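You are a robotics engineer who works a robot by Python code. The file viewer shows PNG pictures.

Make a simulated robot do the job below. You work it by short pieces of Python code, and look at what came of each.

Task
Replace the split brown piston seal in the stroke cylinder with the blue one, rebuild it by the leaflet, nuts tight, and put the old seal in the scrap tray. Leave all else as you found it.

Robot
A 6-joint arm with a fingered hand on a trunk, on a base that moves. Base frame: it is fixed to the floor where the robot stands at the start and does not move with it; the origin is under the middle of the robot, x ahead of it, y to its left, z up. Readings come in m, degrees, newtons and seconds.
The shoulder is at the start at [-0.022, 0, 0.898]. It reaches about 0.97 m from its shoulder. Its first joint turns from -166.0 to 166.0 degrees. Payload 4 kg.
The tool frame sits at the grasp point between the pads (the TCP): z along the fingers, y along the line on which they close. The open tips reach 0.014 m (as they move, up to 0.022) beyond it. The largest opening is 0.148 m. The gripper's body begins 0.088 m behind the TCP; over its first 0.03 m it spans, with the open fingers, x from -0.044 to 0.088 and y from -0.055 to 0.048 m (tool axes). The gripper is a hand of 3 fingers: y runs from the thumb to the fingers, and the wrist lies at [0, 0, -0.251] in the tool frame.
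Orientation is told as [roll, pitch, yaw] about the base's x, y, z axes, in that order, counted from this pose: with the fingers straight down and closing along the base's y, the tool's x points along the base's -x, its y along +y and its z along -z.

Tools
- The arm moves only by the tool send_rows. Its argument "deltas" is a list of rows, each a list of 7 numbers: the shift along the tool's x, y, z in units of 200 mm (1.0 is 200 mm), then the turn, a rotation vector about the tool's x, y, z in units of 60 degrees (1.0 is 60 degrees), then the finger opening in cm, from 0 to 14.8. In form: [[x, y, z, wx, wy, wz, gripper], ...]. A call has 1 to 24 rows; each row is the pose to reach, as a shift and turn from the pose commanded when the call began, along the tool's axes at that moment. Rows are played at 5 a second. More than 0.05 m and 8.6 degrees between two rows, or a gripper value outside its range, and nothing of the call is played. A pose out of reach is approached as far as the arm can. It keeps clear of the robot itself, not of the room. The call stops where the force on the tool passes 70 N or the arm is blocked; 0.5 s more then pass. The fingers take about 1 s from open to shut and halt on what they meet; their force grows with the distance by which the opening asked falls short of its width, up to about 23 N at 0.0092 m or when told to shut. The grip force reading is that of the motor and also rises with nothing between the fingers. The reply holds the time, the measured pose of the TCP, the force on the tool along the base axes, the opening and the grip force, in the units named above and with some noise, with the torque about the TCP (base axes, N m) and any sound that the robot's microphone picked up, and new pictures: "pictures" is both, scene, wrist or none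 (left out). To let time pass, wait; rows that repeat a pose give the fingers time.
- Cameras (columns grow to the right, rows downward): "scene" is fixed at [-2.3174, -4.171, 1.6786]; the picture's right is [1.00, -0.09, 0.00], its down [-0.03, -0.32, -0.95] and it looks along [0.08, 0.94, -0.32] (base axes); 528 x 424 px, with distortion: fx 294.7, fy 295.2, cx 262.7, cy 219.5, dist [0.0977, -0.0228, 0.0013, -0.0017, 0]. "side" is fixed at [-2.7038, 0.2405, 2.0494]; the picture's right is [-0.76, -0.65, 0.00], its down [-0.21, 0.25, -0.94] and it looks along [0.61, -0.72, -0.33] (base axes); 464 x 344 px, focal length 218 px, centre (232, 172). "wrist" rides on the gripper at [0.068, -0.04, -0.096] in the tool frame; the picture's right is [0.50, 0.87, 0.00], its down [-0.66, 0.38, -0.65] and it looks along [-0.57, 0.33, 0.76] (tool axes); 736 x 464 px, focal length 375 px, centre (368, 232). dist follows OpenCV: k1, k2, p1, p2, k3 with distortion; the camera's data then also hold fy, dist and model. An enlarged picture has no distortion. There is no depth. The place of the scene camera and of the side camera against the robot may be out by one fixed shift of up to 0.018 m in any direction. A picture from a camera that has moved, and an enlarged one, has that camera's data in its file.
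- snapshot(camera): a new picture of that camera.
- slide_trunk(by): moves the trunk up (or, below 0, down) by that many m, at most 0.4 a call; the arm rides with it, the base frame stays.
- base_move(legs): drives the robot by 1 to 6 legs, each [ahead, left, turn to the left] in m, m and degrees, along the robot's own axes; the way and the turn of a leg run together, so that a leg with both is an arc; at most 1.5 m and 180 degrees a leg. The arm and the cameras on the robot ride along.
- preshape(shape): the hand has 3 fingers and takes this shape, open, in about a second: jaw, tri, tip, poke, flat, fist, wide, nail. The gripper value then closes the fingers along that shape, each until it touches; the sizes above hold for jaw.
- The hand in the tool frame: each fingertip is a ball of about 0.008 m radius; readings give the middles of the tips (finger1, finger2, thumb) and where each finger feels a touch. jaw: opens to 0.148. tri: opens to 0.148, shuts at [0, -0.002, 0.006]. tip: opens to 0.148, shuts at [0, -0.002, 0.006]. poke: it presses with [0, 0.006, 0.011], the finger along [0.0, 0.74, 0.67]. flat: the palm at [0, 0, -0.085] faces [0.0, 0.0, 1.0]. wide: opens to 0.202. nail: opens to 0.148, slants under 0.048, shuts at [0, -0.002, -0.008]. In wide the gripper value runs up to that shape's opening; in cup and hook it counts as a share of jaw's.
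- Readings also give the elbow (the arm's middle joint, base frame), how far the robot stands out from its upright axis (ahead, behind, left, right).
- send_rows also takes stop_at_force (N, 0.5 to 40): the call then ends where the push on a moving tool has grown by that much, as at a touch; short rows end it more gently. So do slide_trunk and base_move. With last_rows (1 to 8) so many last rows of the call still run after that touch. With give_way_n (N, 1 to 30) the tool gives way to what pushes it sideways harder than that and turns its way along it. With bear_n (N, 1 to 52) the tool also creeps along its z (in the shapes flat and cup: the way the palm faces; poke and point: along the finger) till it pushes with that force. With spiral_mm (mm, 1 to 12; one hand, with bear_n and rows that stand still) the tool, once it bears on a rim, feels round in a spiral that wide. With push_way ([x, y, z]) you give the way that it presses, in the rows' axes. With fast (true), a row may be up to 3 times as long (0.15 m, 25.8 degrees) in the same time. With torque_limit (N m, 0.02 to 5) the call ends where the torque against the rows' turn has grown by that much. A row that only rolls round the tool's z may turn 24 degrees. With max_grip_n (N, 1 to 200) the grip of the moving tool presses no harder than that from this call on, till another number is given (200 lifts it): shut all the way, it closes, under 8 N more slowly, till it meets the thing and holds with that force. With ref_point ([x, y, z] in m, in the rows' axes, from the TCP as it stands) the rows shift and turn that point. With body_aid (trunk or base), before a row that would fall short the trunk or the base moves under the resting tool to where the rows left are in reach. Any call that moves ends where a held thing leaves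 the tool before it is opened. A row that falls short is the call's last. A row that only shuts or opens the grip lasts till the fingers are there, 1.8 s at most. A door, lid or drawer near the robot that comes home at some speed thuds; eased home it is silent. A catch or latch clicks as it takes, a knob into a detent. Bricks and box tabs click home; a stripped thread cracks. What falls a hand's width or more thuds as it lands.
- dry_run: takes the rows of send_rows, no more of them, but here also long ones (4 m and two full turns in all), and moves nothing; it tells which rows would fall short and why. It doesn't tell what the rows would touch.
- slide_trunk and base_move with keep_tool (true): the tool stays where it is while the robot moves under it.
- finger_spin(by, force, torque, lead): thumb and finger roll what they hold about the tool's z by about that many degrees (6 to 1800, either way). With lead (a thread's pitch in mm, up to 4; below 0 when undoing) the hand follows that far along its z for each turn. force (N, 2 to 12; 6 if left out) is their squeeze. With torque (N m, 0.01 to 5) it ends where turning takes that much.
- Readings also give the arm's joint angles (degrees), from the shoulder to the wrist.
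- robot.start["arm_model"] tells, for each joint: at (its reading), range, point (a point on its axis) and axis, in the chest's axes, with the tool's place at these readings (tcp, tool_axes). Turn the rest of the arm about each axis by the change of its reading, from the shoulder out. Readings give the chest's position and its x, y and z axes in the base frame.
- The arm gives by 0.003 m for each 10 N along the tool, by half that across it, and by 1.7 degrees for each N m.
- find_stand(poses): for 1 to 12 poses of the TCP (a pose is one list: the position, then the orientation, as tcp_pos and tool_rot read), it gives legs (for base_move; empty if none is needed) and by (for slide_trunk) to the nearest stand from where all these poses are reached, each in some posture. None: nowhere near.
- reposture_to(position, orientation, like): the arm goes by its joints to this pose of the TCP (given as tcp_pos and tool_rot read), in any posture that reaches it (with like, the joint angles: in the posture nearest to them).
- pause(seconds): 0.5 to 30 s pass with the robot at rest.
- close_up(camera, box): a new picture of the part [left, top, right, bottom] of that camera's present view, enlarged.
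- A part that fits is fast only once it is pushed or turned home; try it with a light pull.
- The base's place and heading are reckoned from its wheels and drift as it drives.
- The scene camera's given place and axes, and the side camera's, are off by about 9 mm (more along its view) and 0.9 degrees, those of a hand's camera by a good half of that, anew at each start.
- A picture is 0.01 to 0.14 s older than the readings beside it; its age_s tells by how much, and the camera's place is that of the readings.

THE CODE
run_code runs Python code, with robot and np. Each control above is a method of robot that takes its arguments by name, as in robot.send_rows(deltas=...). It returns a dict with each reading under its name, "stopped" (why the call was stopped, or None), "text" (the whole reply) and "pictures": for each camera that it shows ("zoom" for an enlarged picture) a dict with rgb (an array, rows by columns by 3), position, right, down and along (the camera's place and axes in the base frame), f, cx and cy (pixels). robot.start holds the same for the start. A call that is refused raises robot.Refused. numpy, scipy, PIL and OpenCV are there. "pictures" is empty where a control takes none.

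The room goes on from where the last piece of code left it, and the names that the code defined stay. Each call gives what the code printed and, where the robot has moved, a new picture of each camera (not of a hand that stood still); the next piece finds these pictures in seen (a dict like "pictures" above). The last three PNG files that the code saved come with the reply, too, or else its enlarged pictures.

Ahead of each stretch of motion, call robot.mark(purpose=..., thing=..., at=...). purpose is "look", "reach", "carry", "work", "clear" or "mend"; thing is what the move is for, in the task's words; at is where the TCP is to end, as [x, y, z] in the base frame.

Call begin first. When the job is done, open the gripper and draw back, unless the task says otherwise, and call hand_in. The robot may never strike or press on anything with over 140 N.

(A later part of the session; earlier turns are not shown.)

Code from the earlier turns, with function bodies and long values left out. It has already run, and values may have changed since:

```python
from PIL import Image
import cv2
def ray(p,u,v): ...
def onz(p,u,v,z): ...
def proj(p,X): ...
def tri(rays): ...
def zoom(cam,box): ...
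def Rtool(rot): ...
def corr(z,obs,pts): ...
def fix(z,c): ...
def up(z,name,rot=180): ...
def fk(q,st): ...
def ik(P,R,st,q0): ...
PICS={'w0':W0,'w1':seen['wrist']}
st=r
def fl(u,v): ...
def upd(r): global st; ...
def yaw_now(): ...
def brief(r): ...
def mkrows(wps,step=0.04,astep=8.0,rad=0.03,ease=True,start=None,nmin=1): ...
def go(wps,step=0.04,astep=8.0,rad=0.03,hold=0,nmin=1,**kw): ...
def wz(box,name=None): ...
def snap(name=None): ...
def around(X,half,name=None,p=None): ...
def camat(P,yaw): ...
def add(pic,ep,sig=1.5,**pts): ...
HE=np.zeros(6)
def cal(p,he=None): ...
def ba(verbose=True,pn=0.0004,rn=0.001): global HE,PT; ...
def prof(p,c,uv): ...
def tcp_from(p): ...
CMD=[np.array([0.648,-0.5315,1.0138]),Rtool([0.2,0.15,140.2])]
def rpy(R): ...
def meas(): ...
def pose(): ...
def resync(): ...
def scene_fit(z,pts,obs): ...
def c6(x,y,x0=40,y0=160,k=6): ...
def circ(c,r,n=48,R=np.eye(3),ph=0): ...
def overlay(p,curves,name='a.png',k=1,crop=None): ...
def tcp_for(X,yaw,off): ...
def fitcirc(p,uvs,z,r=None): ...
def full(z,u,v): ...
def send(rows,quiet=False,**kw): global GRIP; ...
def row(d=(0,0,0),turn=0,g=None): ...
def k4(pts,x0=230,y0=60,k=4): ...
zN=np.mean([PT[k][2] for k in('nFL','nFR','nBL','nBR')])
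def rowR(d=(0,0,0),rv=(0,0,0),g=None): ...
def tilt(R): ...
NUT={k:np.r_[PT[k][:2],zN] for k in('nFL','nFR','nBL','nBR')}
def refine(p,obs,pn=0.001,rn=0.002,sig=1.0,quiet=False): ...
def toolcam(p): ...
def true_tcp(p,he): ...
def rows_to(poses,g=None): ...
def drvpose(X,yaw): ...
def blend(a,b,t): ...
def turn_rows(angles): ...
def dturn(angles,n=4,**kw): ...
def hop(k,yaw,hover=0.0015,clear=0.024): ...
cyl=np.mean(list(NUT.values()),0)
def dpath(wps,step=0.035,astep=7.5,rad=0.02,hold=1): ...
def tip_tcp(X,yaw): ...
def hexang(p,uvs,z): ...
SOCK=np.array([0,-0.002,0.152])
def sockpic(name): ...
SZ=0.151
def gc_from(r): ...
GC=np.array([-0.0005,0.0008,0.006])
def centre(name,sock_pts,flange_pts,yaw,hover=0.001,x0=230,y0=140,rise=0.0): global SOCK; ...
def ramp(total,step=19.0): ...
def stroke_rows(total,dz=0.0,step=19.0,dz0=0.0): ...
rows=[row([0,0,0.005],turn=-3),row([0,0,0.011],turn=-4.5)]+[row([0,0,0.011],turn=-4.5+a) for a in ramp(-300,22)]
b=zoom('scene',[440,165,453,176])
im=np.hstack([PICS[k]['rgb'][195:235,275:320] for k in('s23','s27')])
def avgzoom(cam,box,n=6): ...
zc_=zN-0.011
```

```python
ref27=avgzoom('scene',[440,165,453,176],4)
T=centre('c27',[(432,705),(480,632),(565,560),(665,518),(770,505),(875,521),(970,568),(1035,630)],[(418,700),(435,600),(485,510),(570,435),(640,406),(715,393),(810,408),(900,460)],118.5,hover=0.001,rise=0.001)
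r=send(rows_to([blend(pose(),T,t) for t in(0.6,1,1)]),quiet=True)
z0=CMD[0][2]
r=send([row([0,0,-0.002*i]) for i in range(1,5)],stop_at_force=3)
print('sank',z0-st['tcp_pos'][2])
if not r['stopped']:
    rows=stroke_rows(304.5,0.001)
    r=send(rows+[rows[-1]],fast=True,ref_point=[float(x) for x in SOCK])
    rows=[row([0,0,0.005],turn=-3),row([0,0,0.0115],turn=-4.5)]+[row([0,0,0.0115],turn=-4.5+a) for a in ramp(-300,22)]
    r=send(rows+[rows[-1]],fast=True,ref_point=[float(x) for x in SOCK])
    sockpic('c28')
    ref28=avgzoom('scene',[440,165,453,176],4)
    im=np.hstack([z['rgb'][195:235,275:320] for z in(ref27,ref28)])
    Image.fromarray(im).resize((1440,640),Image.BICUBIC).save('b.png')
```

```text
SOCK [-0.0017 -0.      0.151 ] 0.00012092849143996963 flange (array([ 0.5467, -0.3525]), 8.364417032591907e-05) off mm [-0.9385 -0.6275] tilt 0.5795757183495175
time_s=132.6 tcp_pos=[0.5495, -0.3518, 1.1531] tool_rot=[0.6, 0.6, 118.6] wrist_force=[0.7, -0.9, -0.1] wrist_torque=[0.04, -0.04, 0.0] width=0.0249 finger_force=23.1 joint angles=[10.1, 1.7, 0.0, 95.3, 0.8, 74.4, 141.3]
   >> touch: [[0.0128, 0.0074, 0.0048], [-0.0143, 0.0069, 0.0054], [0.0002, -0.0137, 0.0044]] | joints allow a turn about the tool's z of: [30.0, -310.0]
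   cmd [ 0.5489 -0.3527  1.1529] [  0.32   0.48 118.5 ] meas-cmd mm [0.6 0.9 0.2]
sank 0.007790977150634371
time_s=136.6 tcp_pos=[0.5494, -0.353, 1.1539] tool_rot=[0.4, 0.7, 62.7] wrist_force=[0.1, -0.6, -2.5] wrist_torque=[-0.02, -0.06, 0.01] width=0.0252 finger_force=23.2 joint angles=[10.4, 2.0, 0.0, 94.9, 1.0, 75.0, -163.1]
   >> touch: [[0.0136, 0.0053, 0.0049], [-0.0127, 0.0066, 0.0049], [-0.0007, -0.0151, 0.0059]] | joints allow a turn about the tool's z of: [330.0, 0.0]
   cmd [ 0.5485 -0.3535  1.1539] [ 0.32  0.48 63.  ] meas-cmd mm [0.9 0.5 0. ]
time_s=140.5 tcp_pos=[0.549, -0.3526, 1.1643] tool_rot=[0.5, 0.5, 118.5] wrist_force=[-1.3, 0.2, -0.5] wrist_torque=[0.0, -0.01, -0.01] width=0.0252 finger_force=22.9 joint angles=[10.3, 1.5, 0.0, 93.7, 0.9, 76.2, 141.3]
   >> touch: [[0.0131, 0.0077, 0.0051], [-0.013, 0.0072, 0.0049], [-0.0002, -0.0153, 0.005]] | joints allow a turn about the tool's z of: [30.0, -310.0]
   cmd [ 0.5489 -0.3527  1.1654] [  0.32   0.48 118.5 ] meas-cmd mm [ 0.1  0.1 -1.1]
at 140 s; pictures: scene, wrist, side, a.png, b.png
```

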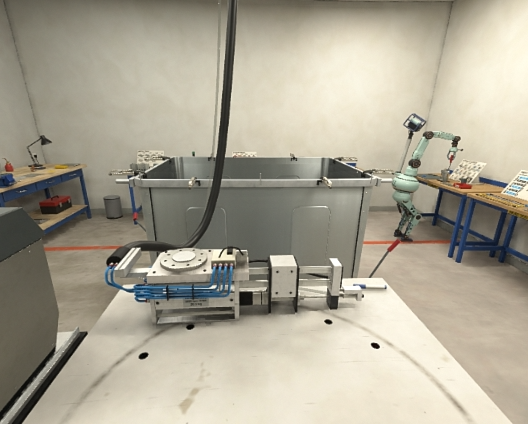

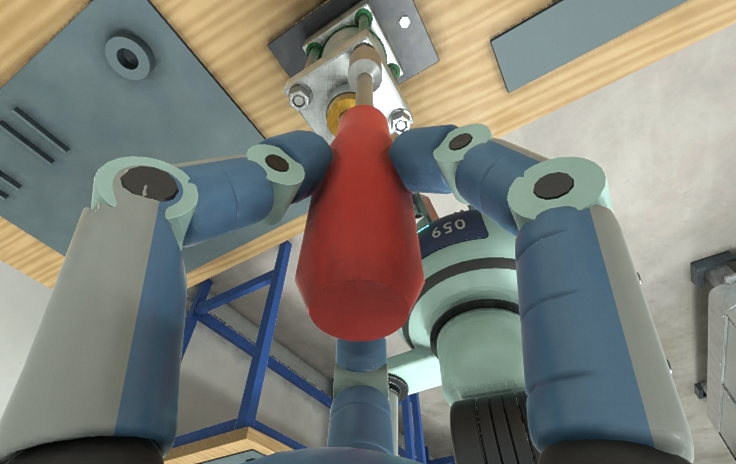

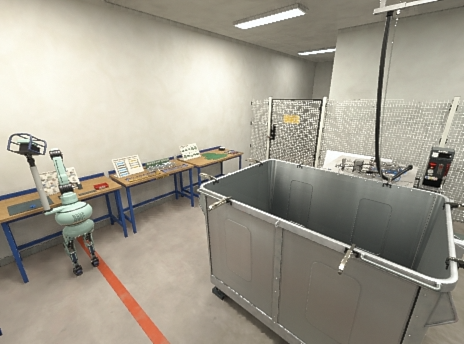

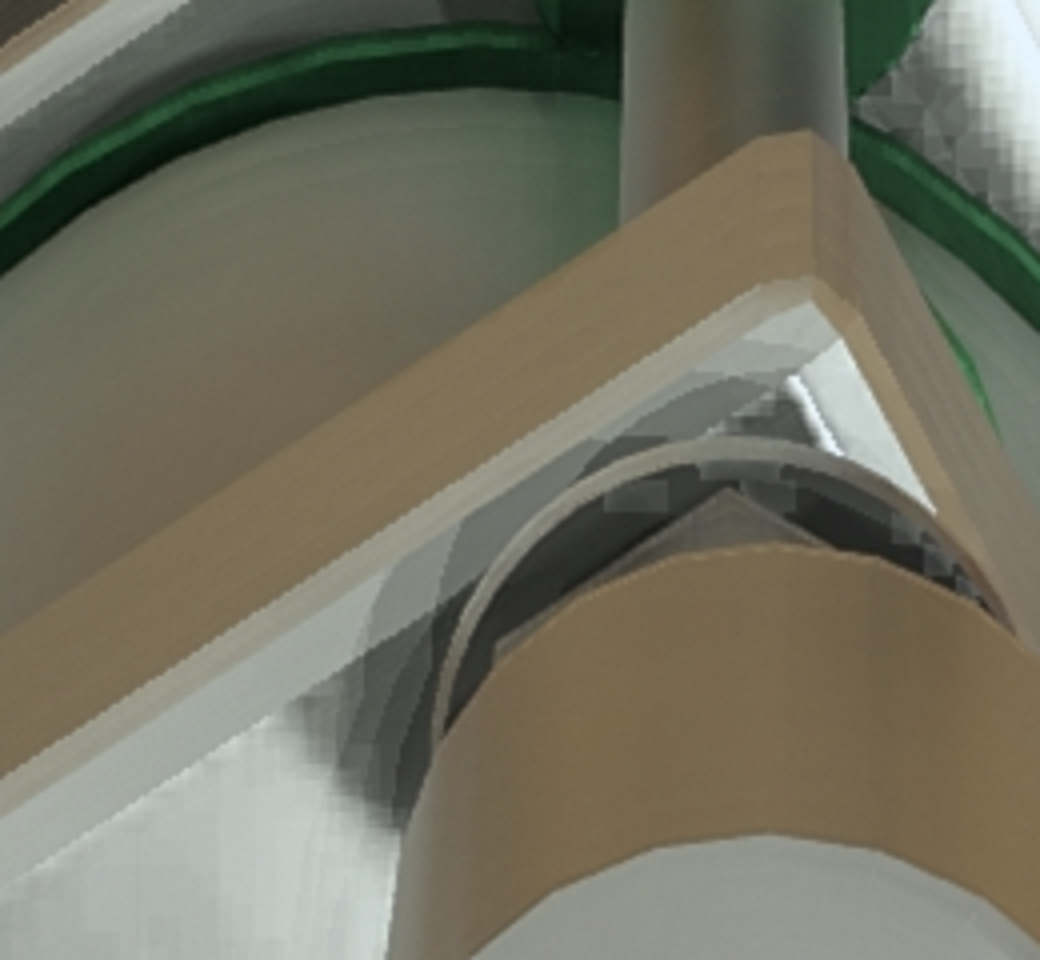

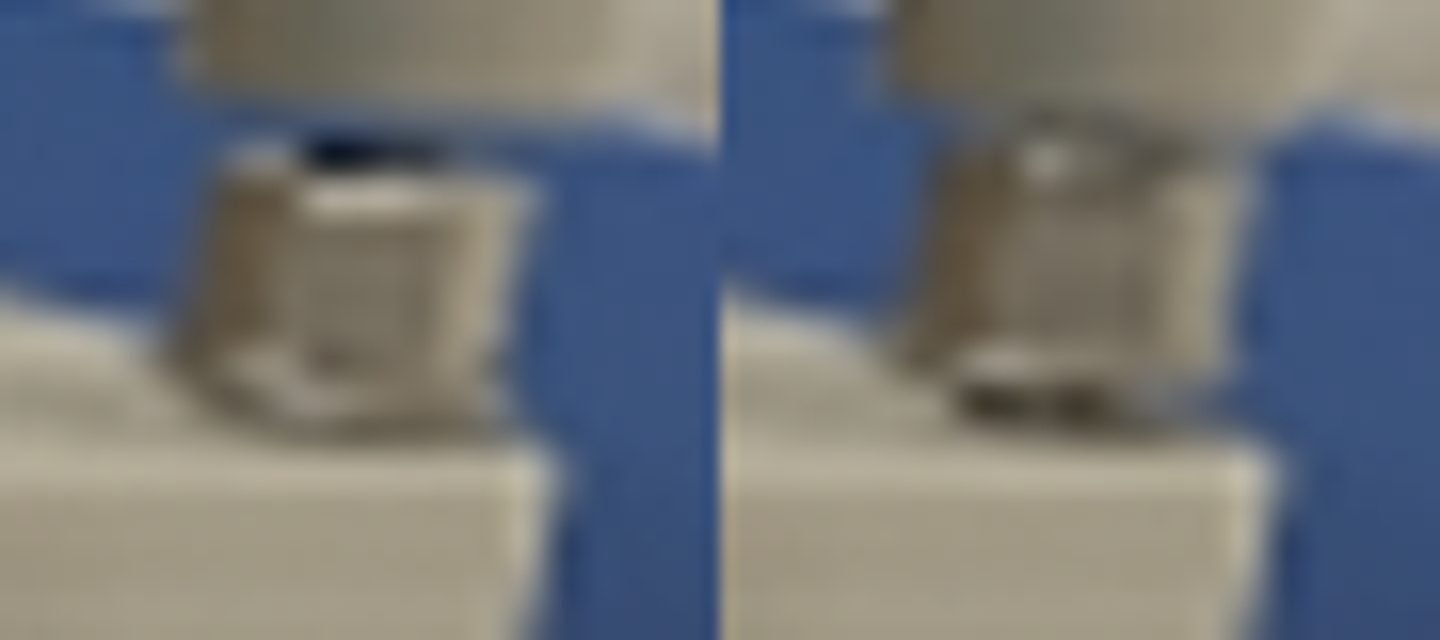

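```python
from scipy.ndimage import map_coordinates, gaussian_filter
from scipy.optimize import minimize
def grads(p,s=1.0):
    im=p['rgb'].astype(np.float32)
    gx=np.stack([gaussian_filter(im[...,c],s,order=(0,1)) for c in range(3)]); gy=np.stack([gaussian_filter(im[...,c],s,order=(1,0)) for c in range(3)])
    return gx,gy
def escore(q,G,curves,cap=12):
    tot=0;n=0
    for c in curves:
        uv=proj(q,c); t=np.gradient(uv,axis=0); t/=np.linalg.norm(t,axis=1)[:,None]+1e-9
        ok=(uv[:,0]>1)&(uv[:,0]<G[0].shape[2]-2)&(uv[:,1]>1)&(uv[:,1]<G[0].shape[1]-2)
        g=np.sqrt(sum((map_coordinates(G[0][k],uv[:,::-1].T,order=1)*t[:,1]-map_coordinates(G[1][k],uv[:,::-1].T,order=1)*t[:,0])**2 for k in range(3)))
        tot+=(np.tanh(g/cap)*ok).sum(); n+=len(uv)
    return tot/n
def arc(c,r,a0,a1,n=40):
    a=np.radians(np.linspace(a0,a1,n)); return np.array(c)+np.stack([r*np.cos(a),r*np.sin(a),0*a],1)
def efit(q,model,x0,rng,stp,s=1.0,cap=12):
    G=grads(q,s*2); x0=np.array(x0,float)
    gs=np.arange(-rng,rng+1e-9,stp); best=max(((escore(q,G,model(x0+np.r_[a,b,np.zeros(len(x0)-2)]),cap/2),a,b) for a in gs for b in gs))
    x1=x0+np.r_[best[1],best[2],np.zeros(len(x0)-2)]; G=grads(q,s)
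    sim=np.vstack([x1]+[x1+np.eye(len(x1))[i]*stp for i in range(len(x1))])
    o=minimize(lambda x:-escore(q,G,model(x),cap),x1,method='Nelder-Mead',options=dict(initial_simplex=sim,xatol=1e-5,fatol=1e-4))
    return o.x,-o.fun
def sockmodel(x):
    S=np.array([x[0],x[1],SZ]); ax=(S-GC)/np.linalg.norm(S-GC); U=S-ax*0.0187
    return [arc(S,0.01028,-30-60,-30+60),arc(U,0.01028,-30-130,-30+130,80)]
def findsock(p,x0=None): return efit(toolcam(p),sockmodel,SOCK[:2] if x0 is None else x0,0.004,0.0003)
for k in('c25','c26','c27','c28'): print(k,findsock(PICS[k]))
x,_=findsock(PICS['c28']); overlay(toolcam(PICS['c28']),sockmodel(x),k=3,crop=(280,240,540,464))
```

```text
c25 (array([ 0.0017, -0.0026]), np.float64(0.38251717905684945))
c26 (array([-0.004 ,  0.0001]), np.float64(0.43812164173101775))
c27 (array([-0.0018, -0.0001]), np.float64(0.440838775991111))
c28 (array([ 0.0022, -0.0024]), np.float64(0.4020382348923871))
at 140 s; pictures: a.png
```

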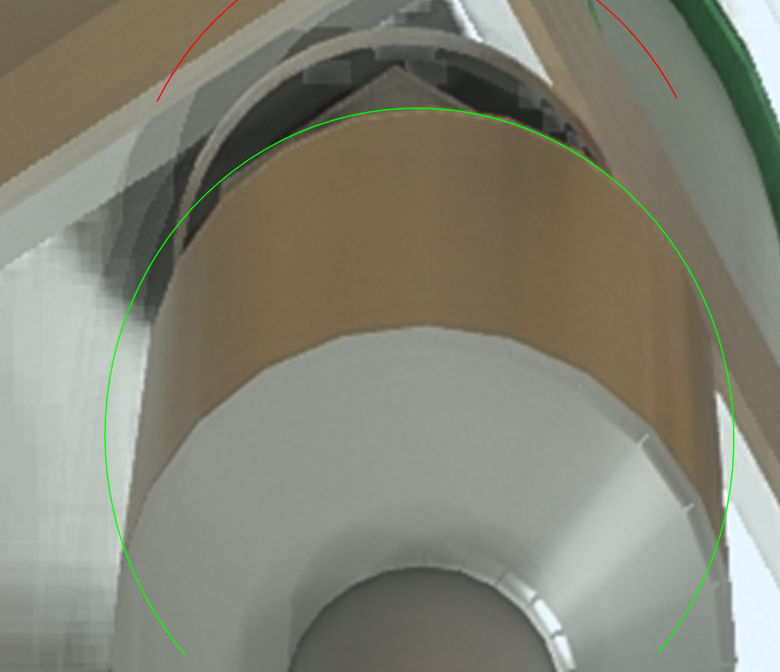

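```python
tc=toolcam(PICS['c28'])
m=fitcirc(tc,k4([(440,745),(495,665),(575,597),(675,557),(780,545),(885,560),(980,605)],230,140),SZ,0.0103); print(m)
for dz in(0.020,0.022,0.024,0.026): print(dz,fitcirc(tc,k4([(470,958),(555,890),(660,847),(770,834),(880,851),(975,895)],230,140),SZ-dz,0.0103))
def sockmodel(x):
    S=np.array([x[0],x[1],SZ]); ax=(S-GC)/np.linalg.norm(S-GC); U=S-ax*DSH
    return [arc(S,0.01025,-30-60,-30+60),arc(U,0.01025,-30-100,-30+100,80)]
for DSH in(0.021,0.022,0.023,0.024):
    print(DSH,[(x.round(4),round(s_,2)) for x,s_ in[findsock(PICS[k]) for k in('c25','c27','c28')]])
```

```text
(array([-0.0023,  0.0007]), 6.185161591053777e-05)
0.02 (array([-0.0035,  0.0012]), 1.299029055076839e-05)
0.022 (array([-0.003 ,  0.0009]), 2.146383856649857e-05)
0.024 (array([-0.0025,  0.0007]), 3.2154199085277294e-05)
0.026 (array([-0.0019,  0.0004]), 4.2614393432753236e-05)
0.021 [(array([-0.0034, -0.0005]), np.float64(0.6)), (array([-0.003 ,  0.0006]), np.float64(0.6)), (array([-0.0037,  0.0011]), np.float64(0.57))]
0.022 [(array([-0.0031, -0.0007]), np.float64(0.6)), (array([-0.0028,  0.0004]), np.float64(0.6)), (array([-0.0034,  0.0009]), np.float64(0.57))]
0.023 [(array([-0.0028, -0.0008]), np.float64(0.6)), (array([-0.0025,  0.0002]), np.float64(0.61)), (array([-0.0031,  0.0008]), np.float64(0.57))]
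0.024 [(array([-0.0025, -0.001 ]), np.float64(0.62)), (array([-0.0022,  0.0001]), np.float64(0.64)), (array([-0.0028,  0.0006]), np.float64(0.61))]
at 140 s; pictures: none, as the robot has not moved
```

```python
DSH=0.0252
print([(x.round(4),round(s_,2)) for x,s_ in[findsock(PICS[k]) for k in('c25','c27','c28')]])
NC=(CMD[0]+CMD[1]@SOCK)[:2]; print(NC)
CROPS=[ref27,ref28]
def sref(): return [float(x) for x in SOCK]
def ratchet(NC,top,yaw,sgn=1,turn=300,pitch=0.00125,play=4.5):
    """socket hovers over the nut at this yaw; seat it, turn, lift off, wind back. returns False if it did not seat"""
    global SOCK
    x,sc=findsock(wz([294,0,418,78])); 
    if sc<0.45: print('socket not found',x,sc); return False
    SOCK=np.r_[x,SZ]
    T=drvpose([*NC,top+0.0015],yaw)
    r=send(rows_to([T]+[(T[0]-[0,0,d],T[1]) for d in(0.002,0.005,0.0085)]),stop_at_force=3,quiet=True)
    if r['stopped'] and CMD[0][2]>T[0][2]-0.006: print('did not seat',SOCK); brief(r); return False
    dz=sgn*pitch*turn/360
    rows=stroke_rows(sgn*(turn+play),dz,step=21)
    r=send(rows,fast=True,ref_point=sref(),quiet=True); f=(r['wrist_force'],r['wrist_torque'],r['stopped'])
    up=top+dz+0.004-(CMD[0]+CMD[1]@SOCK)[2]
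    rows=[row([0,0,up*0.45],turn=-sgn*3),row([0,0,up],turn=-sgn*play)]+[row([0,0,up],turn=-sgn*play+a) for a in ramp(-sgn*turn,23)]
    r=send(rows+[rows[-1]],fast=True,ref_point=sref(),quiet=True)
    print('t',r['time_s'],'SOCK',SOCK[:2],round(sc,2),'end of stroke',f,'now',r['wrist_force'],r['stopped'])
    return True
def montage(zs,box=(272,188,322,235),k=7,name='a.png'):
    im=np.hstack([z['rgb'][box[1]:box[3],box[0]:box[2]] for z in zs]); Image.fromarray(im).resize((im.shape[1]*k,im.shape[0]*k),Image.BICUBIC).save(name)
top=zN+0.0025
for i in range(2):
    if not ratchet(NC,top,118.5): break
    top+=0.001; CROPS.append(avgzoom('scene',[440,165,453,176],3))
montage(CROPS)
```

```text
[(array([-0.0022, -0.0012]), np.float64(0.74)), (array([-0.0018, -0.0001]), np.float64(0.77)), (array([-0.0024,  0.0005]), np.float64(0.76))]
[ 0.548  -0.3527]
did not seat [-0.0025  0.0005  0.151 ]
time_s=141.7 tcp_pos=[0.5493, -0.3537, 1.1618] tool_rot=[0.4, 0.5, 118.6] wrist_force=[0.3, 0.4, -1.4] wrist_torque=[-0.04, 0.05, 0.02] width=0.0252 finger_force=23.4 joint angles=[10.3, 1.7, 0.0, 93.9, 0.9, 75.8, 141.2]
   >> touch: [[0.0132, 0.0068, 0.0053], [-0.0128, 0.0064, 0.0051], [-0.0002, -0.014, 0.0052]] | joints allow a turn about the tool's z of: [30.0, -310.0] | stopped in row 3: the force on the tool changed by as much as was asked; the commanded pose now lies on the row's line, as far along as the tool got
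   STOPPED stopped in row 3: the force on the tool changed by as much as was asked; the commanded pose now lies on the row's line, as far along as the tool got
at 142 s; pictures: scene, wrist, side, a.png
```

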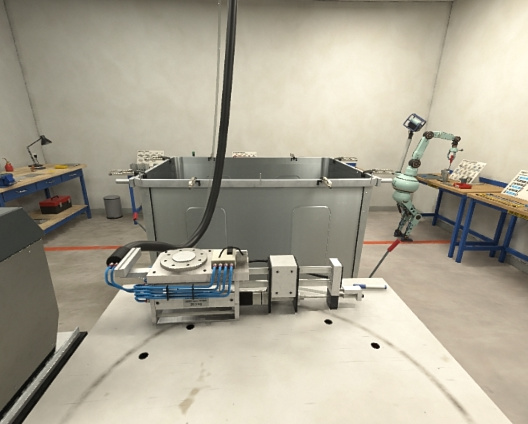

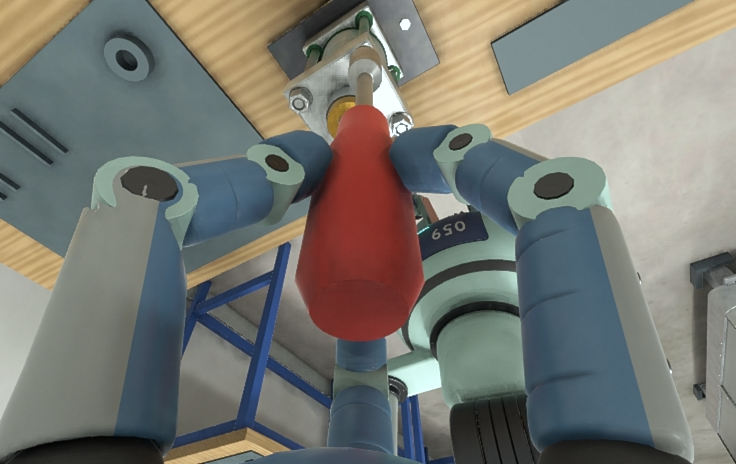

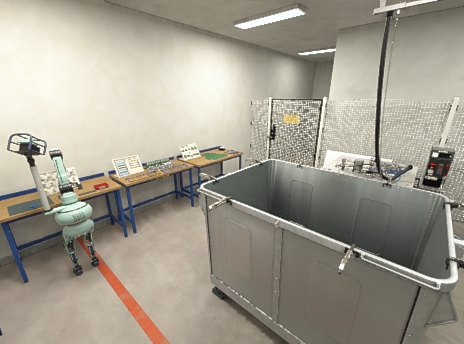

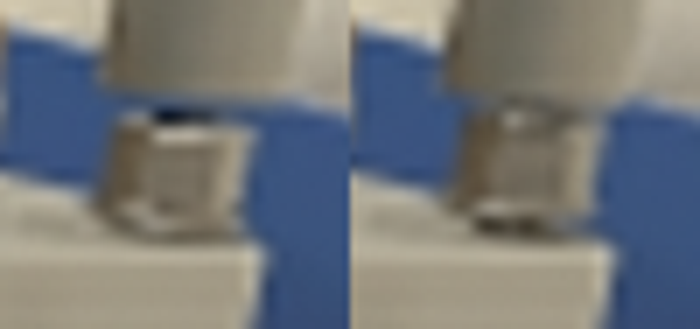

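```python
def sockpic(name,x0=250,y0=190):
    a=wz([294,0,418,78],name); Image.fromarray(a['rgb'][y0:y0+200,x0:x0+260]).resize((1040,800),Image.BICUBIC).save('a.png')
sockpic('c29',280,190); print(findsock(PICS['c29']),CMD[0])
```

```text
(array([-0.0025,  0.0005]), np.float64(0.7741761284794334)) [ 0.5489 -0.3527  1.1618]
at 142 s; pictures: a.png
```

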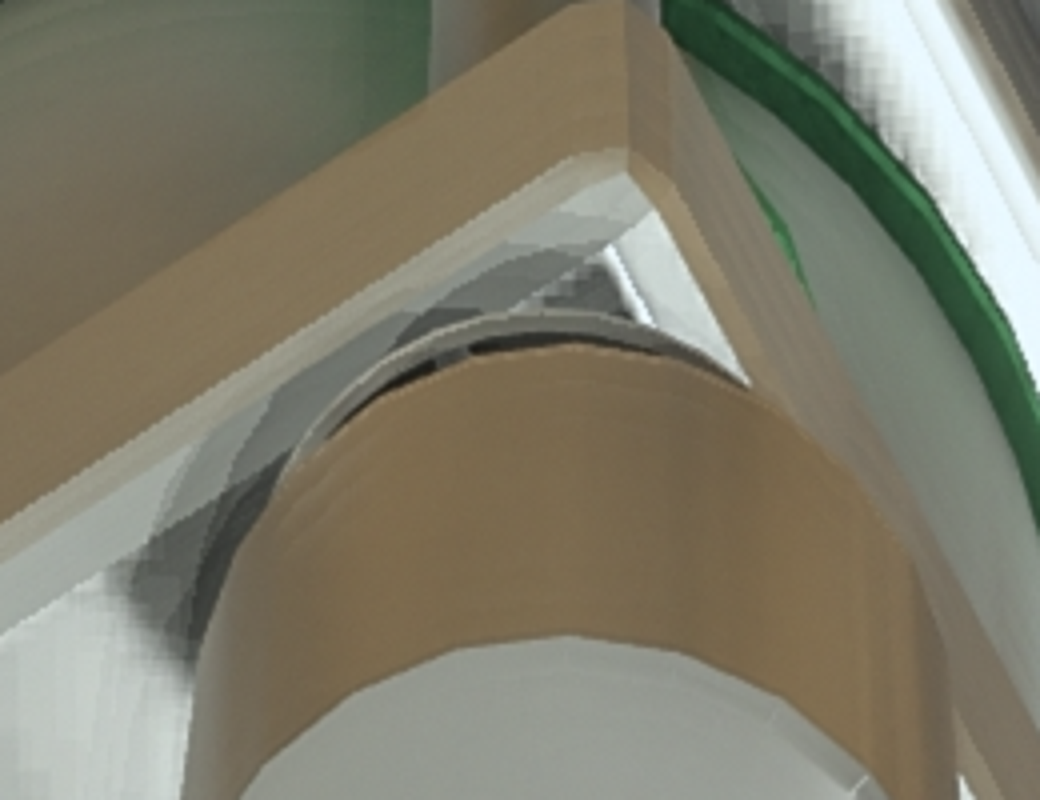

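```python
q=cal(PICS['c29']); f=fitcirc(q,k4([(290,462),(330,410),(385,360),(470,322),(555,310),(645,322),(720,360)],280,190),zN-0.011+0.0025,0.0085)
Pt,Rt=true_tcp(PICS['c29'],HE); off=(Pt+Rt@SOCK)[:2]-f[0]; print(f,off)
d=np.r_[-off,0]
z0=CMD[0][2]
pw=[float(x) for x in CMD[1].T@np.array([0,0,-1.])]
r=send([row(d,turn=a) for a in(0,0,-1.5,-3,-3,-1.5,0,1.5,3,3,3)],bear_n=3,push_way=pw,ref_point=sref())
print('sank',z0-st['tcp_pos'][2])
```

```text
(array([ 0.5472, -0.3517]), 3.540535094668368e-05) [-0.     -0.0003]
time_s=144.1 tcp_pos=[0.5497, -0.3523, 1.1516] tool_rot=[0.2, 0.4, 121.5] wrist_force=[0.1, -0.2, 0.1] wrist_torque=[-0.02, -0.04, 0.01] width=0.0253 finger_force=23.1 joint angles=[10.3, 1.6, 0.0, 95.7, 1.1, 73.8, 138.1]
   >> mean force: [-0.01, 0.38, -0.85] | touch: [[0.013, 0.0072, 0.0062], [-0.0138, 0.0073, 0.0044], [-0.0007, -0.0139, 0.0049]] | joints allow a turn about the tool's z of: [30.0, -310.0]
   cmd [ 0.5489 -0.3523  1.1511] [  0.13   0.77 121.5 ] meas-cmd mm [ 0.8 -0.   0.5]
sank 0.010202054543500427
at 144 s; pictures: scene, wrist, side
```

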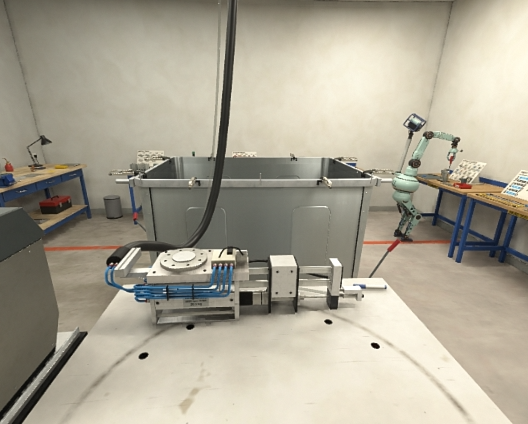

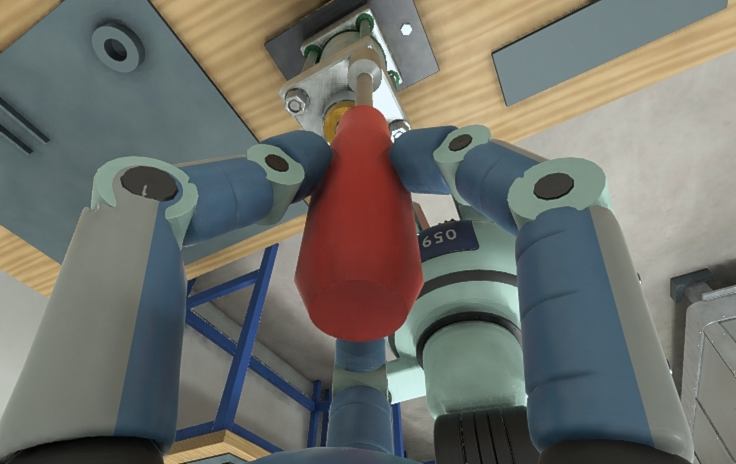

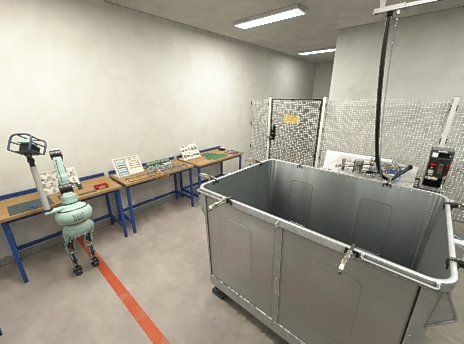

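```python
rows=stroke_rows(301,0.0018,step=21)
r=send(rows+[rows[-1]],fast=True,ref_point=sref())
r=send([row(g=4.0)],quiet=True)
print(r['fingertips'],r['width'])
GC0=np.array([-0.0005,0.0,0.0])
def wind(NC,z,yaw1,g,step=23):
    """level hand with its grip centre over NC, turned by the given (unwrapped) amount"""
    y0=rpy(CMD[1])[2]; ps=[]
    for a in ramp(yaw1,step):
        R=Rtool([0,0,y0+a]); ps.append((np.r_[NC,z]-R@GC0,R))
    rows=rows_to(ps,g)
    for l,a in zip(rows,ramp(yaw1,step)):
        v=np.array(l[3:6])*60
        if abs(a)>180:
            n=np.linalg.norm(v); v=-v/n*(360-n) if n>1e-6 else np.array([0,0,-a]); l[3:6]=[float(x) for x in v/60]
    return rows
NC=(CMD[0]+CMD[1]@SOCK)[:2]; print(NC)
rows=wind(NC,CMD[0][2],-322,4.0)
r=send(rows+[rows[-1]],fast=True)
CROPS.append(avgzoom('scene',[440,165,453,176],3)); montage(CROPS,box=(268,160,326,235),k=6)
```

```text
time_s=147.9 tcp_pos=[0.5489, -0.3517, 1.1517] tool_rot=[0.3, 0.8, 62.4] wrist_force=[-0.6, -0.6, 0.2] wrist_torque=[0.01, -0.01, -0.01] width=0.0254 finger_force=23.2 joint angles=[10.3, 2.0, 0.0, 95.0, 0.9, 74.8, -162.7]
   >> touch: [[0.0132, 0.0071, 0.0047], [-0.0131, 0.0067, 0.0051], [-0.0002, -0.0133, 0.0046]] | joints allow a turn about the tool's z of: [330.0, -10.0]
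   cmd [ 0.5485 -0.3531  1.1529] [ 0.13  0.77 62.5 ] meas-cmd mm [ 0.4  1.4 -1.2]
[[0.0244, 0.0143, 0.0067], [-0.0237, 0.0138, 0.0047], [0.0007, -0.0276, 0.0065]] 0.041
[ 0.548  -0.3523]
time_s=152.5 tcp_pos=[0.5477, -0.3516, 1.1536] tool_rot=[0.3, 0.0, 100.4] wrist_force=[0.6, 0.0, -0.7] wrist_torque=[0.0, -0.02, -0.01] width=0.0409 finger_force=0.1 joint angles=[10.6, 1.7, 0.0, 95.4, 1.5, 74.5, 159.0]
   >> joints allow a turn about the tool's z of: [10.0, -330.0]
   cmd [ 0.5481 -0.3528  1.1529] [  0.    0.  100.5] meas-cmd mm [-0.4  1.2  0.7]
at 152 s; pictures: scene, wrist, side, a.png
```

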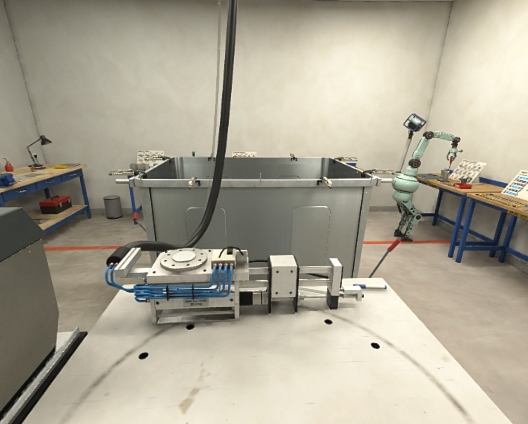

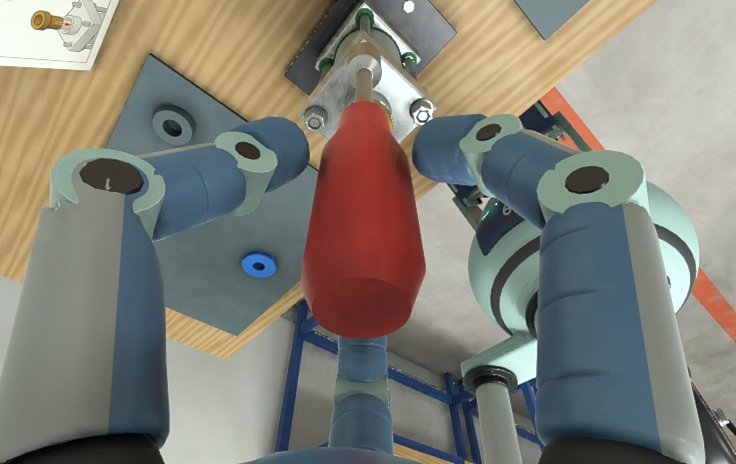

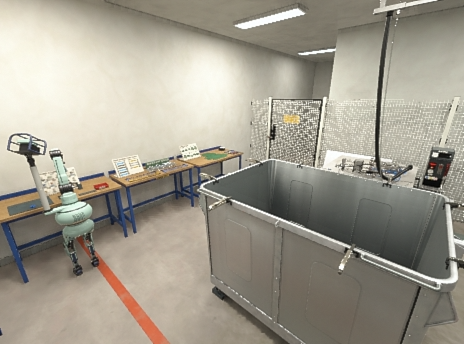

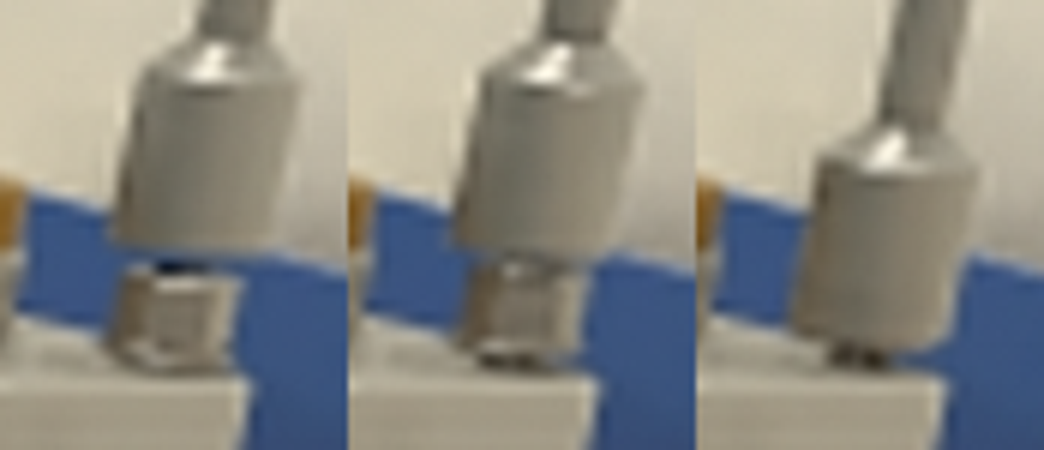

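```python
def shift(za,zb,box,k=8):
    a=cv2.resize(za['rgb'].astype(np.float32),None,fx=k,fy=k,interpolation=cv2.INTER_CUBIC); b=cv2.resize(zb['rgb'].astype(np.float32),None,fx=k,fy=k,interpolation=cv2.INTER_CUBIC)
    x0,y0,x1,y1=[v*k for v in box]; m=14*k
    res=cv2.matchTemplate(b[y0-m:y1+m,x0-m:x1+m],a[y0:y1,x0:x1],cv2.TM_CCOEFF_NORMED); _,sc,_,loc=cv2.minMaxLoc(res)
    return (loc[0]-m)/k,(loc[1]-m)/k,round(sc,2)
SB=[440,165,453,176]
zz=fix(CROPS[-1],'scene'); PXMM=abs(proj(zz,NUT['nBR']+[0,0,0.001])[1]-proj(zz,NUT['nBR'])[1]); print(PXMM)
def regrip_stroke(NC,total=322,rise=0.0011,sgn=1):
    r=send([row(g=1.0)],quiet=True); f0=r['wrist_force']
    rows=stroke_rows(sgn*total,sgn*rise,step=22,dz0=0.0007)
    r=send(rows+[rows[-1]],fast=True,ref_point=[float(x) for x in GC0],quiet=True); f=(r['wrist_force'],r['wrist_torque'],r['width'],r['stopped'])
    z=CMD[0][2]-0.0007
    r=send([row(g=3.8)],quiet=True)
    rows=wind(NC,z,-sgn*total,3.8)
    r=send(rows+[rows[-1]],fast=True,quiet=True)
    print('t',r['time_s'],'after close',f0,'end',f,'z',round(CMD[0][2],4))
base=CROPS[-1]
for i in range(2):
    regrip_stroke(NC)
    CROPS.append(avgzoom('scene',SB,3)); sh=shift(base,CROPS[-1],(284,174,320,200)); print('rise mm',-sh[1]/PXMM,sh)
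montage(CROPS[2:],box=(268,160,326,235),k=6)
```

```text
1.1656134805251668
t 161.9 after close [-0.9, -1.6, 0.8] end ([0.6, -0.1, -0.2], [-0.01, -0.02, 0.0], 0.0288, None) z 1.154
rise mm 1.0723966571121097 (0.125, -1.25, 0.98)
t 171.5 after close [0.4, 0.4, 0.5] end ([-0.1, -0.5, 0.3], [0.02, -0.01, 0.01], 0.0272, None) z 1.1551
rise mm 1.2868759885345316 (0.0, -1.5, 0.98)
at 171 s; pictures: scene, wrist, side, a.png
```

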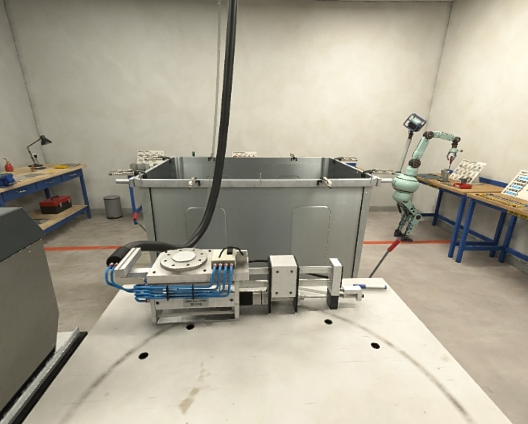

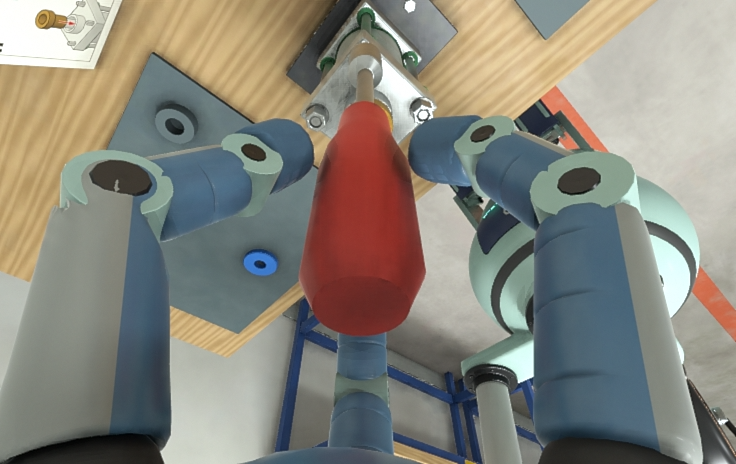

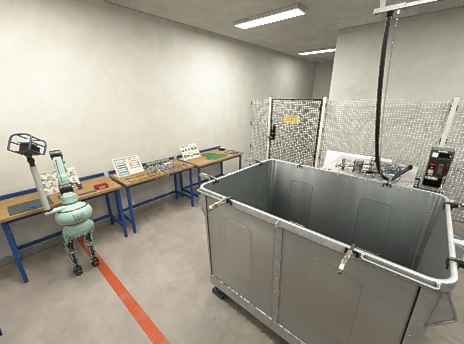

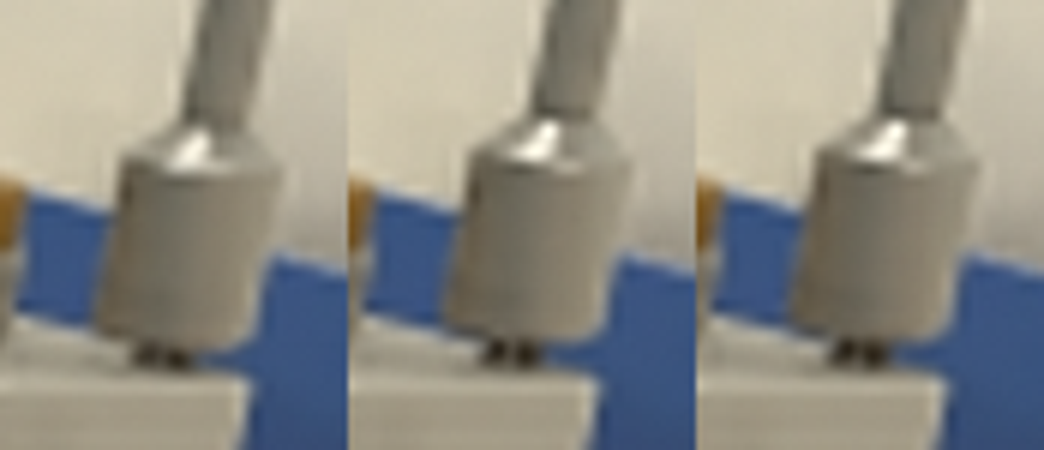

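```python
r=send([row(g=1.0)],quiet=True)
zA=avgzoom('scene',SB,3)
rows=stroke_rows(322,0.0,step=22,dz0=0.0)
r=send(rows+[rows[-1]],fast=True,ref_point=[float(x) for x in GC0])
zB=avgzoom('scene',SB,3)
print(shift(base,zA,(284,174,320,200)),shift(base,zB,(284,174,320,200)))
montage([CROPS[-1],zA,zB],box=(268,160,326,235),k=6)
```

```text
time_s=176.2 tcp_pos=[0.5484, -0.3517, 1.1557] tool_rot=[0.2, 0.3, 62.8] wrist_force=[-0.3, -1.1, -0.2] wrist_torque=[0.0, 0.01, -0.03] width=0.026 finger_force=22.9 joint angles=[10.6, 1.8, 0.0, 94.9, 1.5, 75.0, -163.5]
   >> touch: [[0.0132, 0.0076, 0.0049], [-0.0145, 0.0071, 0.0054], [-0.0001, -0.0134, 0.005]] | joints allow a turn about the tool's z of: [330.0, -10.0]
   cmd [ 0.5478 -0.3528  1.1551] [ 0.   0.  62.5] meas-cmd mm [0.6 1.1 0.6]
(0.625, -2.375, 0.98) (0.25, -3.0, 0.97)
at 176 s; pictures: scene, wrist, side, a.png
```

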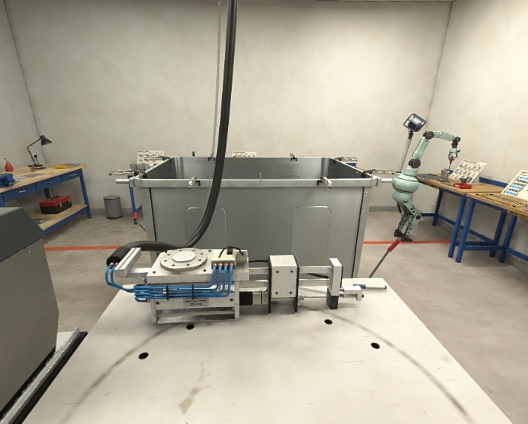

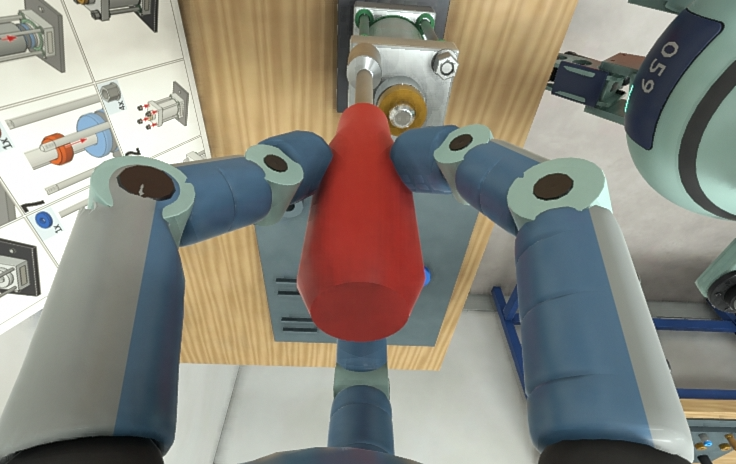

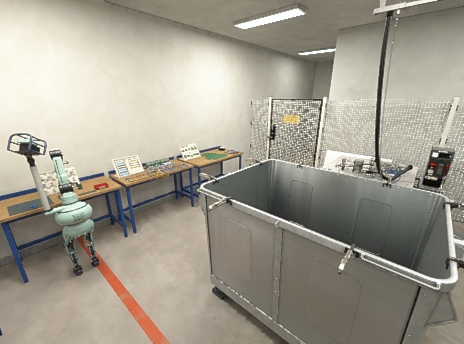

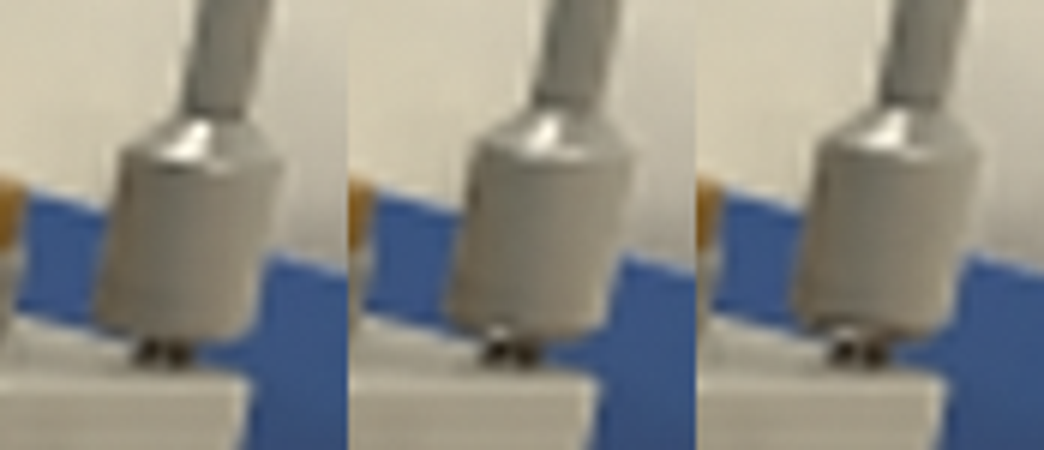

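```python
def unwrap_rows(rows,angs):
    for l,a in zip(rows,angs):
        if abs(a)>180:
            v=np.array(l[3:6])*60; n=np.linalg.norm(v); v=-v/n*(360-n); l[3:6]=[float(x) for x in v/60]
    return rows
NAME={'nFL':'front left nut','nFR':'front right nut','nBL':'back left nut','nBR':'back right nut'}
def hop2(k,dyaw,top_from,top_to,hover=0.003,clear=0.024,N=None):
    P,R=pose(); S=P+R@SOCK; y0=rpy(R)[2]; N=NUT[k] if N is None else N
    mid=(S+N)/2; v=mid[:2]-cyl[:2]; bow=np.r_[v/np.linalg.norm(v)*0.005,0] if np.linalg.norm(v)>0.01 else np.zeros(3)
    up=top_from+0.004-S[2]
    ps=[(P+[0,0,up*0.45],R),(P+[0,0,up],R),(P+[0,0,up+0.004],R)]; an=[0,0,0]
    A=ramp(dyaw,21) if abs(dyaw)>130 else np.linspace(0,dyaw,8)[1:]; n=len(A)
    for i,a in enumerate(A):
        t=(i+1)/n; s_=t*t*(3-2*t); X=S*(1-s_)+N*s_+bow*np.sin(np.pi*t)
        X[2]=(top_from*(1-t)+top_to*t)+0.009+(zN+clear-max(top_from,top_to)-0.009)*np.sin(np.pi*t)**0.7
        ps.append(drvpose(X,y0+a)); an.append(a)
    for h in(0.005,hover,hover): ps.append(drvpose([N[0],N[1],top_to+h],y0+dyaw)); an.append(dyaw)
    robot.mark(purpose='work',thing=NAME[k],at=[float(x) for x in ps[-1][0]])
    return send(unwrap_rows(rows_to(ps),an),fast=True)
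x,sc=findsock(wz([294,0,418,78])); print(x,sc); SOCK=np.r_[x,SZ]; print(gc_from(st))
r=hop2('nBL',152-422.5,zN+0.0045,zN)
sockpic('c30',260,190); a=wz([270,10,450,140],'e30'); Image.fromarray(a['rgb']).save('b.png')
montage([PICS['s23'],ref27,ref28,avgzoom('scene',SB,3)],box=(268,180,326,235),k=6,name='c.png')
```

```text
[-0.0008 -0.001 ] 0.7985101140604247
[-0.0005  0.0016  0.006 ]
time_s=180.3 tcp_pos=[0.5518, -0.299, 1.1629] tool_rot=[0.8, -0.3, 152.2] wrist_force=[0.5, 0.1, -1.2] wrist_torque=[0.04, 0.0, -0.01] width=0.0265 finger_force=23.4 joint angles=[2.8, 1.1, 0.0, 94.5, -0.2, 76.2, 115.2]
   >> touch: [[0.012, 0.0083, 0.0045], [-0.0138, 0.007, 0.0056], [-0.0007, -0.0151, 0.0049]] | joints allow a turn about the tool's z of: [50.0, -280.0]
   cmd [ 0.5502 -0.3008  1.1619] [  0.7    0.12 152.  ] meas-cmd mm [1.6 1.8 1. ]
at 180 s; pictures: scene, wrist, side, a.png, b.png, c.png
```

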